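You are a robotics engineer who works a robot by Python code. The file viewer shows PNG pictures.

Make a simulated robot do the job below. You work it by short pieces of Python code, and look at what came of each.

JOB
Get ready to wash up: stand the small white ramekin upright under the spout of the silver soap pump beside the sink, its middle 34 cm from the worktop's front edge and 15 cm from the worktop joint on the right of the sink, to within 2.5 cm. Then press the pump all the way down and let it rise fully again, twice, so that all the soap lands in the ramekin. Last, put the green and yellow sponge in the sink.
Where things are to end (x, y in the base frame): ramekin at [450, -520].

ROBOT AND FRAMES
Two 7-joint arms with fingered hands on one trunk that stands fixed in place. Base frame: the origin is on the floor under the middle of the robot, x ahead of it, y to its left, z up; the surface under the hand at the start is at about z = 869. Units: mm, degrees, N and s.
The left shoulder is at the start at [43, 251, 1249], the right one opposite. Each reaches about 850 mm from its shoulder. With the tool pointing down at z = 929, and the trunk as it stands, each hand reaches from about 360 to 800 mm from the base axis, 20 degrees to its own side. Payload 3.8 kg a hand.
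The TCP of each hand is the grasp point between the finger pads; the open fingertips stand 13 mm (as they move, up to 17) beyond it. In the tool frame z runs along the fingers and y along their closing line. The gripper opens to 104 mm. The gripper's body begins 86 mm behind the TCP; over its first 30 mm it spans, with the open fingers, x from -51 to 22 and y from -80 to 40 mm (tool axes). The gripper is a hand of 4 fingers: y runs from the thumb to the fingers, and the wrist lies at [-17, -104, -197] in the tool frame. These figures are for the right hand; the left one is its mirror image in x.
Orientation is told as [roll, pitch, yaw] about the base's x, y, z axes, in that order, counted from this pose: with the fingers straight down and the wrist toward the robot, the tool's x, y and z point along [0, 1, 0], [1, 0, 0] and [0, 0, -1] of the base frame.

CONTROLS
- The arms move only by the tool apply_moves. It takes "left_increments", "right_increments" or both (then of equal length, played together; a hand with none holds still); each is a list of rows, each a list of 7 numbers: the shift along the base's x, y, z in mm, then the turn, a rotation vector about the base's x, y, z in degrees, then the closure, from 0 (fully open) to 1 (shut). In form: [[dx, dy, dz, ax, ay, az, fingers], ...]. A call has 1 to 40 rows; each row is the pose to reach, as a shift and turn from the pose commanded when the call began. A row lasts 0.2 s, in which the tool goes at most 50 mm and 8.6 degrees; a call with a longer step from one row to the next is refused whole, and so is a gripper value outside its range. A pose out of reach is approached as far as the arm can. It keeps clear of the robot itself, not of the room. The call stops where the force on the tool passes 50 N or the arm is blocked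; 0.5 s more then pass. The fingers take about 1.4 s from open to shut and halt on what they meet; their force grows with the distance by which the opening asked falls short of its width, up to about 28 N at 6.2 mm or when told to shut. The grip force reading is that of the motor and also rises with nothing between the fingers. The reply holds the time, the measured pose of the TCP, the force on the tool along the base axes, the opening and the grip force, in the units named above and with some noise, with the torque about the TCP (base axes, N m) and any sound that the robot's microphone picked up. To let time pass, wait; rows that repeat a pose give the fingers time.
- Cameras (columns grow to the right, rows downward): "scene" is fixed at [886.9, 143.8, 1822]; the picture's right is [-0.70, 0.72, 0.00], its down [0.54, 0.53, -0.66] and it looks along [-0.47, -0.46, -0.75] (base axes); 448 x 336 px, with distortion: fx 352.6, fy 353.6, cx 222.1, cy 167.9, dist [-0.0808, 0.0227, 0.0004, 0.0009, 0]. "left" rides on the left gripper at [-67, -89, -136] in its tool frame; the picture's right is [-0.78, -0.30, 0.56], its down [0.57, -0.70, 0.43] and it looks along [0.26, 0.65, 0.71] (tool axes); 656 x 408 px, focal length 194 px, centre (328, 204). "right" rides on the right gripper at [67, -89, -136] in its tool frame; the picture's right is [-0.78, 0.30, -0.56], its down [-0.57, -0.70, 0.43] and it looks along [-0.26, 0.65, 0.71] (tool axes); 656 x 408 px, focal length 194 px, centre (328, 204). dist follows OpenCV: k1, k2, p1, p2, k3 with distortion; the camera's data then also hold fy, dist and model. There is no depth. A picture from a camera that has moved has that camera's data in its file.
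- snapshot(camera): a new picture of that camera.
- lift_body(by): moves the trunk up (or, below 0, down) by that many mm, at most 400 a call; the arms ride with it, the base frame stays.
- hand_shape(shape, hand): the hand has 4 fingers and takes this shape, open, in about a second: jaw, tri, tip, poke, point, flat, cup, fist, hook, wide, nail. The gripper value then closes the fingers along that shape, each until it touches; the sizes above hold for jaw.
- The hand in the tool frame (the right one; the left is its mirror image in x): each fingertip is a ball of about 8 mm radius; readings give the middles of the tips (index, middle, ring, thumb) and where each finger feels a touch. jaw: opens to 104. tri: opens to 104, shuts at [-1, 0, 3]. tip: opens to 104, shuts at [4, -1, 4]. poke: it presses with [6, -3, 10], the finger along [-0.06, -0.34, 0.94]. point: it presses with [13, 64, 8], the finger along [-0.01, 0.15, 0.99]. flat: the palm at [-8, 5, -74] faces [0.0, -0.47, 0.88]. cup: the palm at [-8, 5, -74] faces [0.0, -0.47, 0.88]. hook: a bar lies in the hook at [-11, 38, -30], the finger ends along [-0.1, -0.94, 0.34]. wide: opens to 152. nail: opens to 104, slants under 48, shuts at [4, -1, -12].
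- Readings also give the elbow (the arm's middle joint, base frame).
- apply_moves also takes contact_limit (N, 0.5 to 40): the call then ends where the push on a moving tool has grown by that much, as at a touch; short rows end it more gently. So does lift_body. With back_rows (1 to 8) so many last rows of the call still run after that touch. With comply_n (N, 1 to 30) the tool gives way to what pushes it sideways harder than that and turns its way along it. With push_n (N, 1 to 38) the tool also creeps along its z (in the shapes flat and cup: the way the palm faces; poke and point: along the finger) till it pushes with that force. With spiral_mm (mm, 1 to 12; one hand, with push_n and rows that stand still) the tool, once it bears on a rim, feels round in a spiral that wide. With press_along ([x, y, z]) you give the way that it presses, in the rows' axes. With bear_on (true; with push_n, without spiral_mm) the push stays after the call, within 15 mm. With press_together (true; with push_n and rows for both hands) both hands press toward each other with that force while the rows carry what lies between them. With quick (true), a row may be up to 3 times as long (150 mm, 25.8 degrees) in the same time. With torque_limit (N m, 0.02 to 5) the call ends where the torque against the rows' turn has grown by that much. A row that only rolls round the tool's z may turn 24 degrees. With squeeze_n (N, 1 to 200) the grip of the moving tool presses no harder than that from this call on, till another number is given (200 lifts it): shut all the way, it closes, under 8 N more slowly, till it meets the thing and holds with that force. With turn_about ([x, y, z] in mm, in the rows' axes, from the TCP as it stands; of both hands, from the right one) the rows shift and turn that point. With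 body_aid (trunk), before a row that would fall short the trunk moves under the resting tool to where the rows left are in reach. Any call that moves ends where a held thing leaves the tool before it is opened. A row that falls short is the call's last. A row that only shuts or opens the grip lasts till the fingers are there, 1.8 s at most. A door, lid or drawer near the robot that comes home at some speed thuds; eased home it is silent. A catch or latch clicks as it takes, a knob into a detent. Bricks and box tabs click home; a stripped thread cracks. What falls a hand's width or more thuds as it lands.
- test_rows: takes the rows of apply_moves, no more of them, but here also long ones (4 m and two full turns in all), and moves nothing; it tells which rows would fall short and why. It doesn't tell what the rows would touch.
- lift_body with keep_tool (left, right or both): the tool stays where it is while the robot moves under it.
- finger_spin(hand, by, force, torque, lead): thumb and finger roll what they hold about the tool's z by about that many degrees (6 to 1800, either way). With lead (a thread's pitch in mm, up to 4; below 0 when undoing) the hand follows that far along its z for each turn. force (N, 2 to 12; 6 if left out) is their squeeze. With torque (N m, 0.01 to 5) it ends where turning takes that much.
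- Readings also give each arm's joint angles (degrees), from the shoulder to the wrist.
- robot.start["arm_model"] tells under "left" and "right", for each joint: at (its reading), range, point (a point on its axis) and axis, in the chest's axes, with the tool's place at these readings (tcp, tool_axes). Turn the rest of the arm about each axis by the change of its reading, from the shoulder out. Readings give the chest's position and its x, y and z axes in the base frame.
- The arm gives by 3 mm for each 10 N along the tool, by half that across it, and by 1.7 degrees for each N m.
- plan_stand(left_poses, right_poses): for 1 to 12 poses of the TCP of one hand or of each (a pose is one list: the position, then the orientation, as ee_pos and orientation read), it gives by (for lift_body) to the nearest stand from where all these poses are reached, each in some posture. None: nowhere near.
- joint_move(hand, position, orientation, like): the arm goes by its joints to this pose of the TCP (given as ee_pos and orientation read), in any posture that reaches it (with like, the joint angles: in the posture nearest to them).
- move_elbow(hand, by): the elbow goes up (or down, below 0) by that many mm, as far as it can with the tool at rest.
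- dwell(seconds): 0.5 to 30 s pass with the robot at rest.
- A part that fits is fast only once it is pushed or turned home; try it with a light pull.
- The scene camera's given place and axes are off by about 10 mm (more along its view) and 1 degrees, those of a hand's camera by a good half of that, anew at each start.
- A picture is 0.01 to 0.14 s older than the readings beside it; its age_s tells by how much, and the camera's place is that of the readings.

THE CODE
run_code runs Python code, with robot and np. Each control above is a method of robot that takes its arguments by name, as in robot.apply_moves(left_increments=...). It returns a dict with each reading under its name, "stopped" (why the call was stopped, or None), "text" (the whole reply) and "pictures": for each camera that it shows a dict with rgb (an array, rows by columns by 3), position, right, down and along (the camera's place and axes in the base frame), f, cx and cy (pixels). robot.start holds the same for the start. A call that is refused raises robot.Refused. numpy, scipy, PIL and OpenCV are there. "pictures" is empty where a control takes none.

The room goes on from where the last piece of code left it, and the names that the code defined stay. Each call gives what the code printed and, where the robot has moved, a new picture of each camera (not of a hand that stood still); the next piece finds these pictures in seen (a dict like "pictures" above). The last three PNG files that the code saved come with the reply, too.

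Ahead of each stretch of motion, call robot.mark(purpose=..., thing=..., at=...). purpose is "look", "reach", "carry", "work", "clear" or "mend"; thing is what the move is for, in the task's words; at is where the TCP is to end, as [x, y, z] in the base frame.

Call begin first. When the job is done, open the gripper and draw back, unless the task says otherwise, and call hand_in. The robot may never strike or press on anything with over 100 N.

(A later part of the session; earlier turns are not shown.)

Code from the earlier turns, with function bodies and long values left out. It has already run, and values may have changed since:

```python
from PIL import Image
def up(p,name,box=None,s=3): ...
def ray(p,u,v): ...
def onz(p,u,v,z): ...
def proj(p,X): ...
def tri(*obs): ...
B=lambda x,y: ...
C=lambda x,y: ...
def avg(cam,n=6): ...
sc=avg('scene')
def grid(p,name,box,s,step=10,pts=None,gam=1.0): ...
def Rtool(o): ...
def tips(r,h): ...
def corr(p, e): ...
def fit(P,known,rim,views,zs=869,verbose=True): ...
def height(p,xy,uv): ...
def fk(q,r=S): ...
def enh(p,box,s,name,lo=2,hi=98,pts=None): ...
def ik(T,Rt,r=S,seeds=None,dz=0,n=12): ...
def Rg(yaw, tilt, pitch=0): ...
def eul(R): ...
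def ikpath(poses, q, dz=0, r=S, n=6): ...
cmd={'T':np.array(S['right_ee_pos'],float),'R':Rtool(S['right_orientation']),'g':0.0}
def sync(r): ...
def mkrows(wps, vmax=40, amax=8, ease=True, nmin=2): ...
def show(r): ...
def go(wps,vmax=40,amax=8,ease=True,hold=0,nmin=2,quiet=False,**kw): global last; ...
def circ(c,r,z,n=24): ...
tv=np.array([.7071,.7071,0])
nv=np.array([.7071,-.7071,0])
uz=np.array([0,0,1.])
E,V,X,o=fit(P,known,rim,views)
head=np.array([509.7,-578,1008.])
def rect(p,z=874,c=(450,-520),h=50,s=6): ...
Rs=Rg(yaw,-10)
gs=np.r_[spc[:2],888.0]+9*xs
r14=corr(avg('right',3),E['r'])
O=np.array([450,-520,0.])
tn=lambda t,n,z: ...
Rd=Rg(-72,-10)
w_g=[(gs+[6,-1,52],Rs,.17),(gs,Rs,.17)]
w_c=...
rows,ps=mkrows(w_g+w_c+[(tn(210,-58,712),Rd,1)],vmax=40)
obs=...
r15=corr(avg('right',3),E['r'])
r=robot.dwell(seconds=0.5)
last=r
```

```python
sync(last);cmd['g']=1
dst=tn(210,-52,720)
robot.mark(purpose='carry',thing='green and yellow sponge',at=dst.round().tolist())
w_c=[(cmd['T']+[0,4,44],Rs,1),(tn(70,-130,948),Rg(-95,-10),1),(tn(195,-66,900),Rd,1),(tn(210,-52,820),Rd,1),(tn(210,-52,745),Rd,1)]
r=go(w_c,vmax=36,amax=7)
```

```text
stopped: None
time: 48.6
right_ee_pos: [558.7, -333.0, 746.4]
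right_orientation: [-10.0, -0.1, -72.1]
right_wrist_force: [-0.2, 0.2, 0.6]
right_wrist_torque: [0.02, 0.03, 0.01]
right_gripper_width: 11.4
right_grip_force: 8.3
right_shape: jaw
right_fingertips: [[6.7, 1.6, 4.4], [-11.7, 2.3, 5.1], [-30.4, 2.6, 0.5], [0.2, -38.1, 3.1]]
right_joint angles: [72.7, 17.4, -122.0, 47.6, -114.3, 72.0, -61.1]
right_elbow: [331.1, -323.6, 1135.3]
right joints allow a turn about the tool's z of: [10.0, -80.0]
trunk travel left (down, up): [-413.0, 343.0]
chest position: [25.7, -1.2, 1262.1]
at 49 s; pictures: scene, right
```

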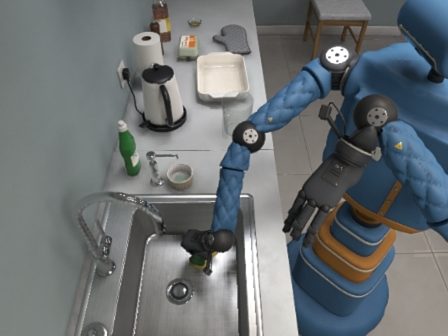

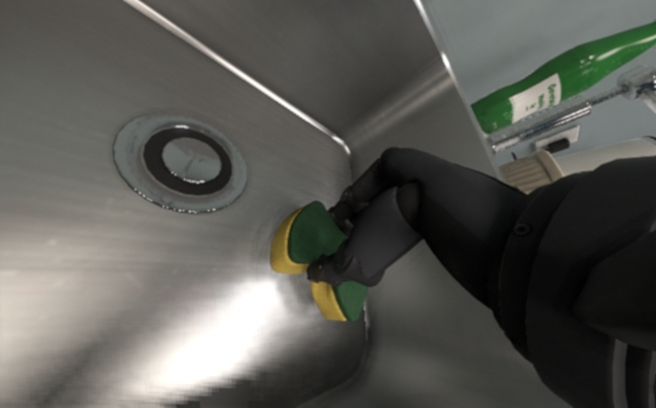

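```python
r16=corr(seen['right'],E['r'])
print(tri((r16,187,160),(V['s'],179,290.5),(V['l'],471.7,201),(V['r'],230.8,205.6)))
sync(last)
r=go([(np.r_[cmd['T'][:2],716.0],Rd,1)],vmax=4,ease=False,contact_limit=2.5)
```

```text
(array([ 677.4, -286.9,  700.3]), [1.5, 0.2, 1.4, 1.6])
stopped: stopped in row 8 (right hand): the force on the tool changed by as much as was asked; the commanded pose now lies on the row's line, as far along as the tool got
time: 50.8
right_ee_pos: [561.2, -334.2, 722.3]
right_orientation: [-10.0, -0.1, -72.0]
right_wrist_force: [-0.8, 0.1, 1.9]
right_wrist_torque: [0.02, 0.0, -0.01]
right_gripper_width: 11.4
right_grip_force: 8.3
right_shape: jaw
right_fingertips: [[6.7, 1.6, 4.4], [-11.7, 2.3, 5.1], [-30.4, 2.6, 0.5], [0.2, -38.1, 3.1]]
right_joint angles: [68.2, 13.3, -121.4, 37.2, -113.6, 68.7, -65.0]
right_elbow: [323.9, -296.5, 1113.8]
right joints allow a turn about the tool's z of: [0.0, -80.0]
trunk travel left (down, up): [-413.0, 343.0]
chest position: [25.6, -1.0, 1262.1]
stopped in row 8 (right hand): the force on the tool changed by as much as was asked; the commanded pose now lies on the row's line, as far along as the tool got
at 51 s; pictures: scene, right
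```

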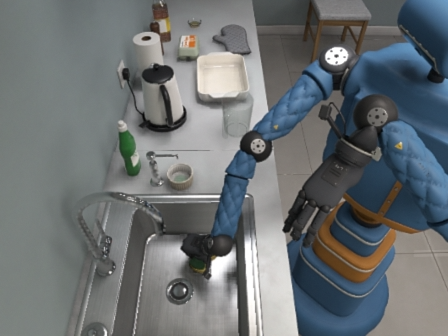

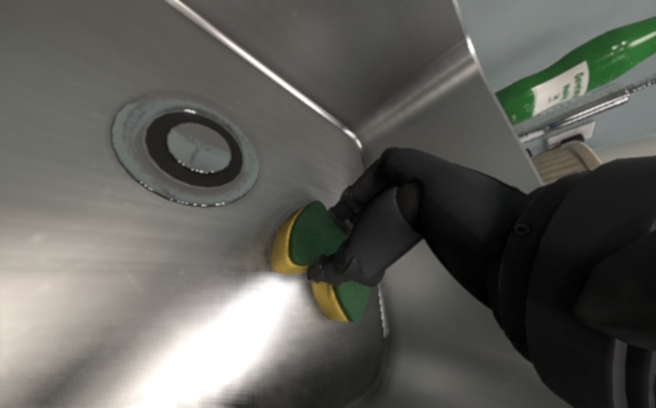

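```python
end=np.array([480,-350,1010.])
robot.mark(purpose='clear',thing='green and yellow sponge',at=end.tolist())
r=robot.apply_moves(right_increments=[[0,0,0,0,0,0,0]]*2);print(r['stopped'],r['right_gripper_width'],r['right_fingertips'])
sync(r);cmd['g']=0;T0=cmd['T'].copy()
wps=[(T0-7*Rd[:,1]+16*uz,Rd,0),(T0-7*Rd[:,1]+150*uz,Rd,0),(np.array([535,-335,940.]),Rg(-78,-5),0),(end,Rg(-85,0),0)]
rows,ps=mkrows(wps,vmax=38);t=robot.test_rows(right_increments=rows)['text'];print(t)
if r['right_gripper_width']>85 and 'every row' in t: r=go(wps,vmax=38)
```

```text
None 95.9 [[11.8, 54.6, 3.9], [-10.9, 59.4, 3.4], [-35.2, 59.0, 0.2], [0.3, -60.9, 0.8]]
every row is in reach
right fingertips at the last pose, as now bent (base frame): [[496.0, -400.0, 1007.0], [474.0, -407.0, 1007.0], [450.0, -410.0, 1011.0], [474.0, -286.0, 1010.0]]
stopped: None
time: 55.3
right_ee_pos: [481.1, -347.8, 1010.7]
right_orientation: [-0.1, 0.1, -84.8]
right_wrist_force: [0.6, -0.5, -0.3]
right_wrist_torque: [0.02, -0.01, -0.02]
right_gripper_width: 95.9
right_grip_force: 0.1
right_shape: jaw
right_fingertips: [[11.8, 54.6, 3.9], [-11.3, 60.1, 3.2], [-35.2, 59.0, 0.2], [0.3, -60.9, 0.8]]
right_joint angles: [106.0, 47.3, -116.0, 108.0, -108.3, 101.7, -35.6]
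right_elbow: [275.5, -470.5, 1304.1]
right joints allow a turn about the tool's z of: [230.0, -110.0]
trunk travel left (down, up): [-413.0, 343.0]
chest position: [25.4, -1.6, 1262.1]
at 55 s; pictures: scene, right
```

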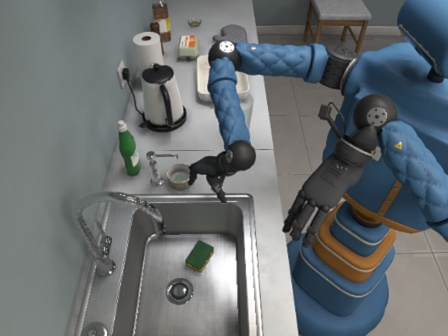

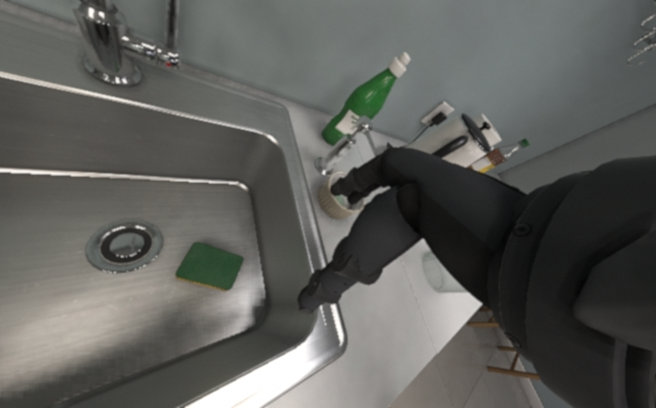

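```python
scf=corr(avg('scene',5),E['s'])
grid(scf,'a.png',(110,130,230,200),9,10,proj(scf,np.r_[circ((450,-520),41.8,914),circ(head,15,1008,10),[X['spout']]]))
a=np.hstack([sc['rgb'][:, 60:290],scf['rgb'][:,60:290]]);Image.fromarray(a).resize((460*3,336*3),Image.BICUBIC).save('b.png')
```

```text
at 58 s; pictures: a.png, b.png
```

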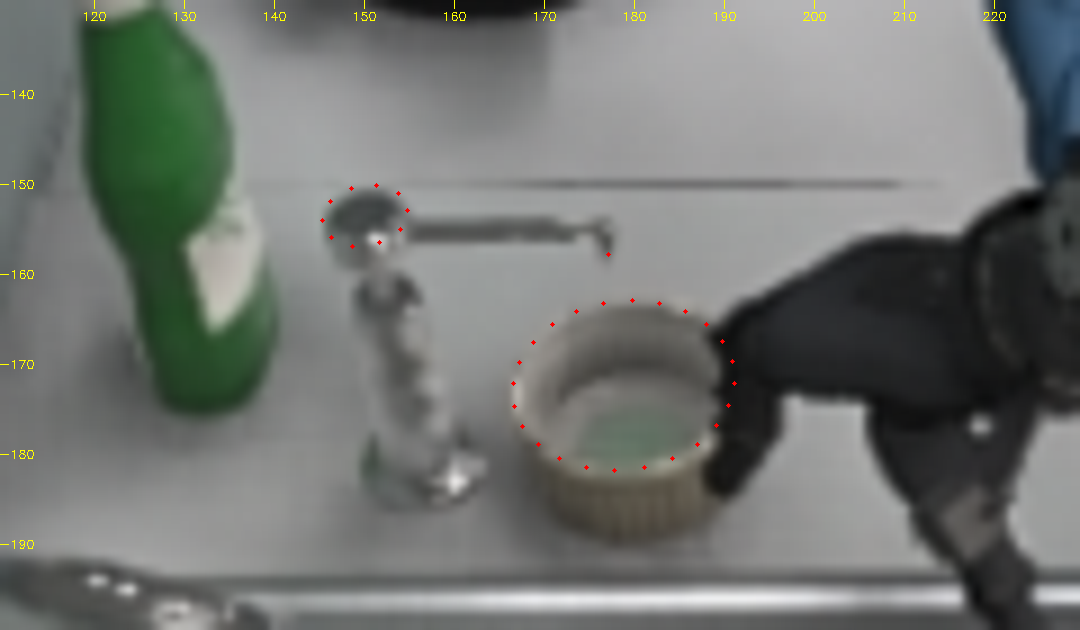

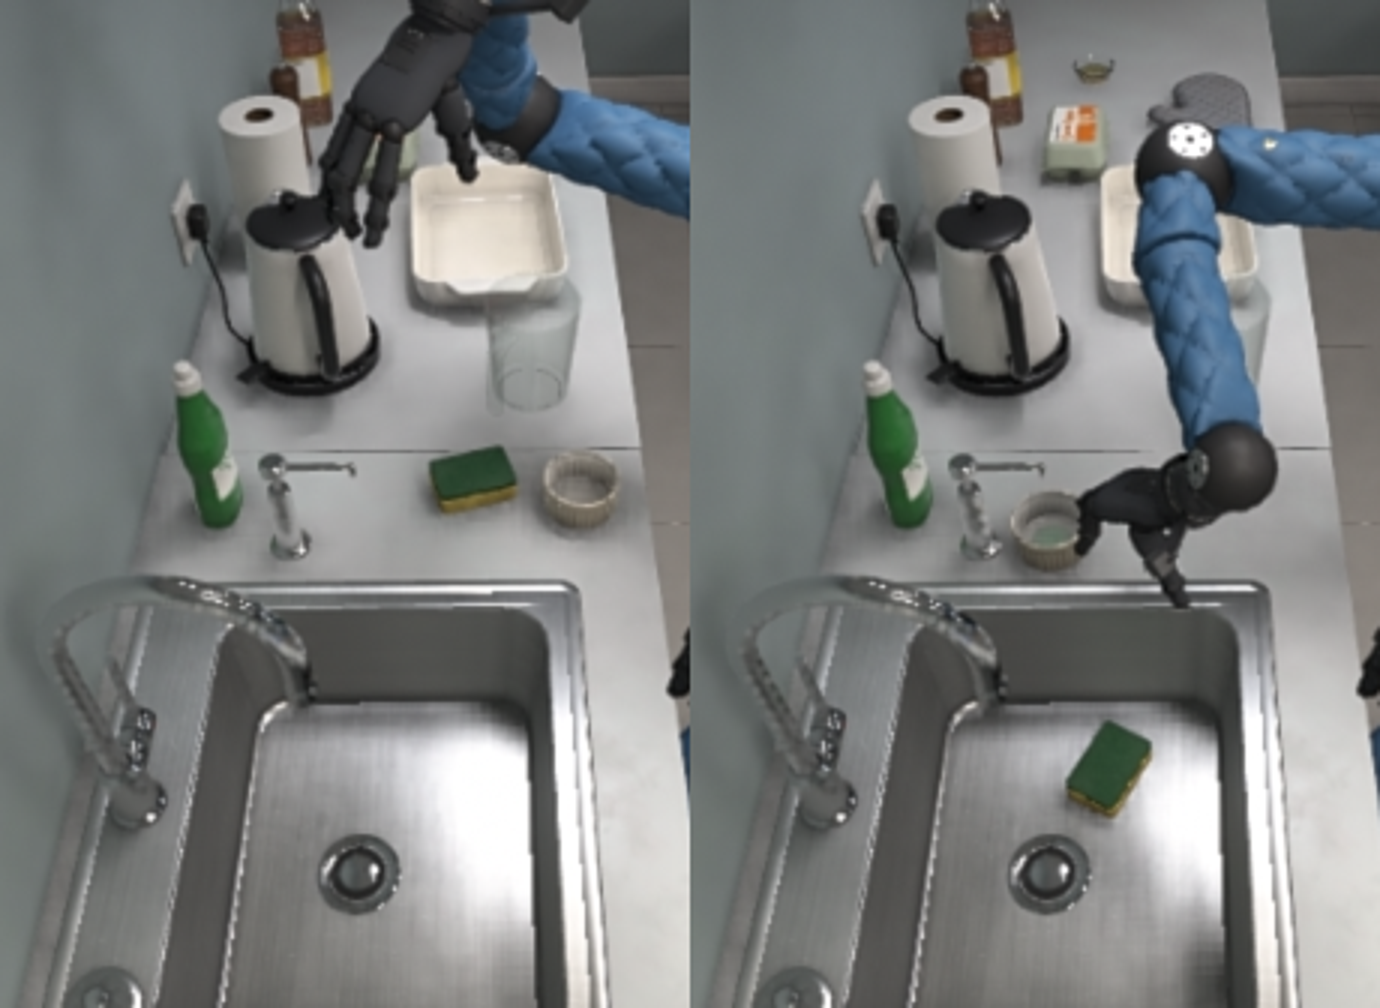

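Request:
hand_in()

```text
Handed in.
```

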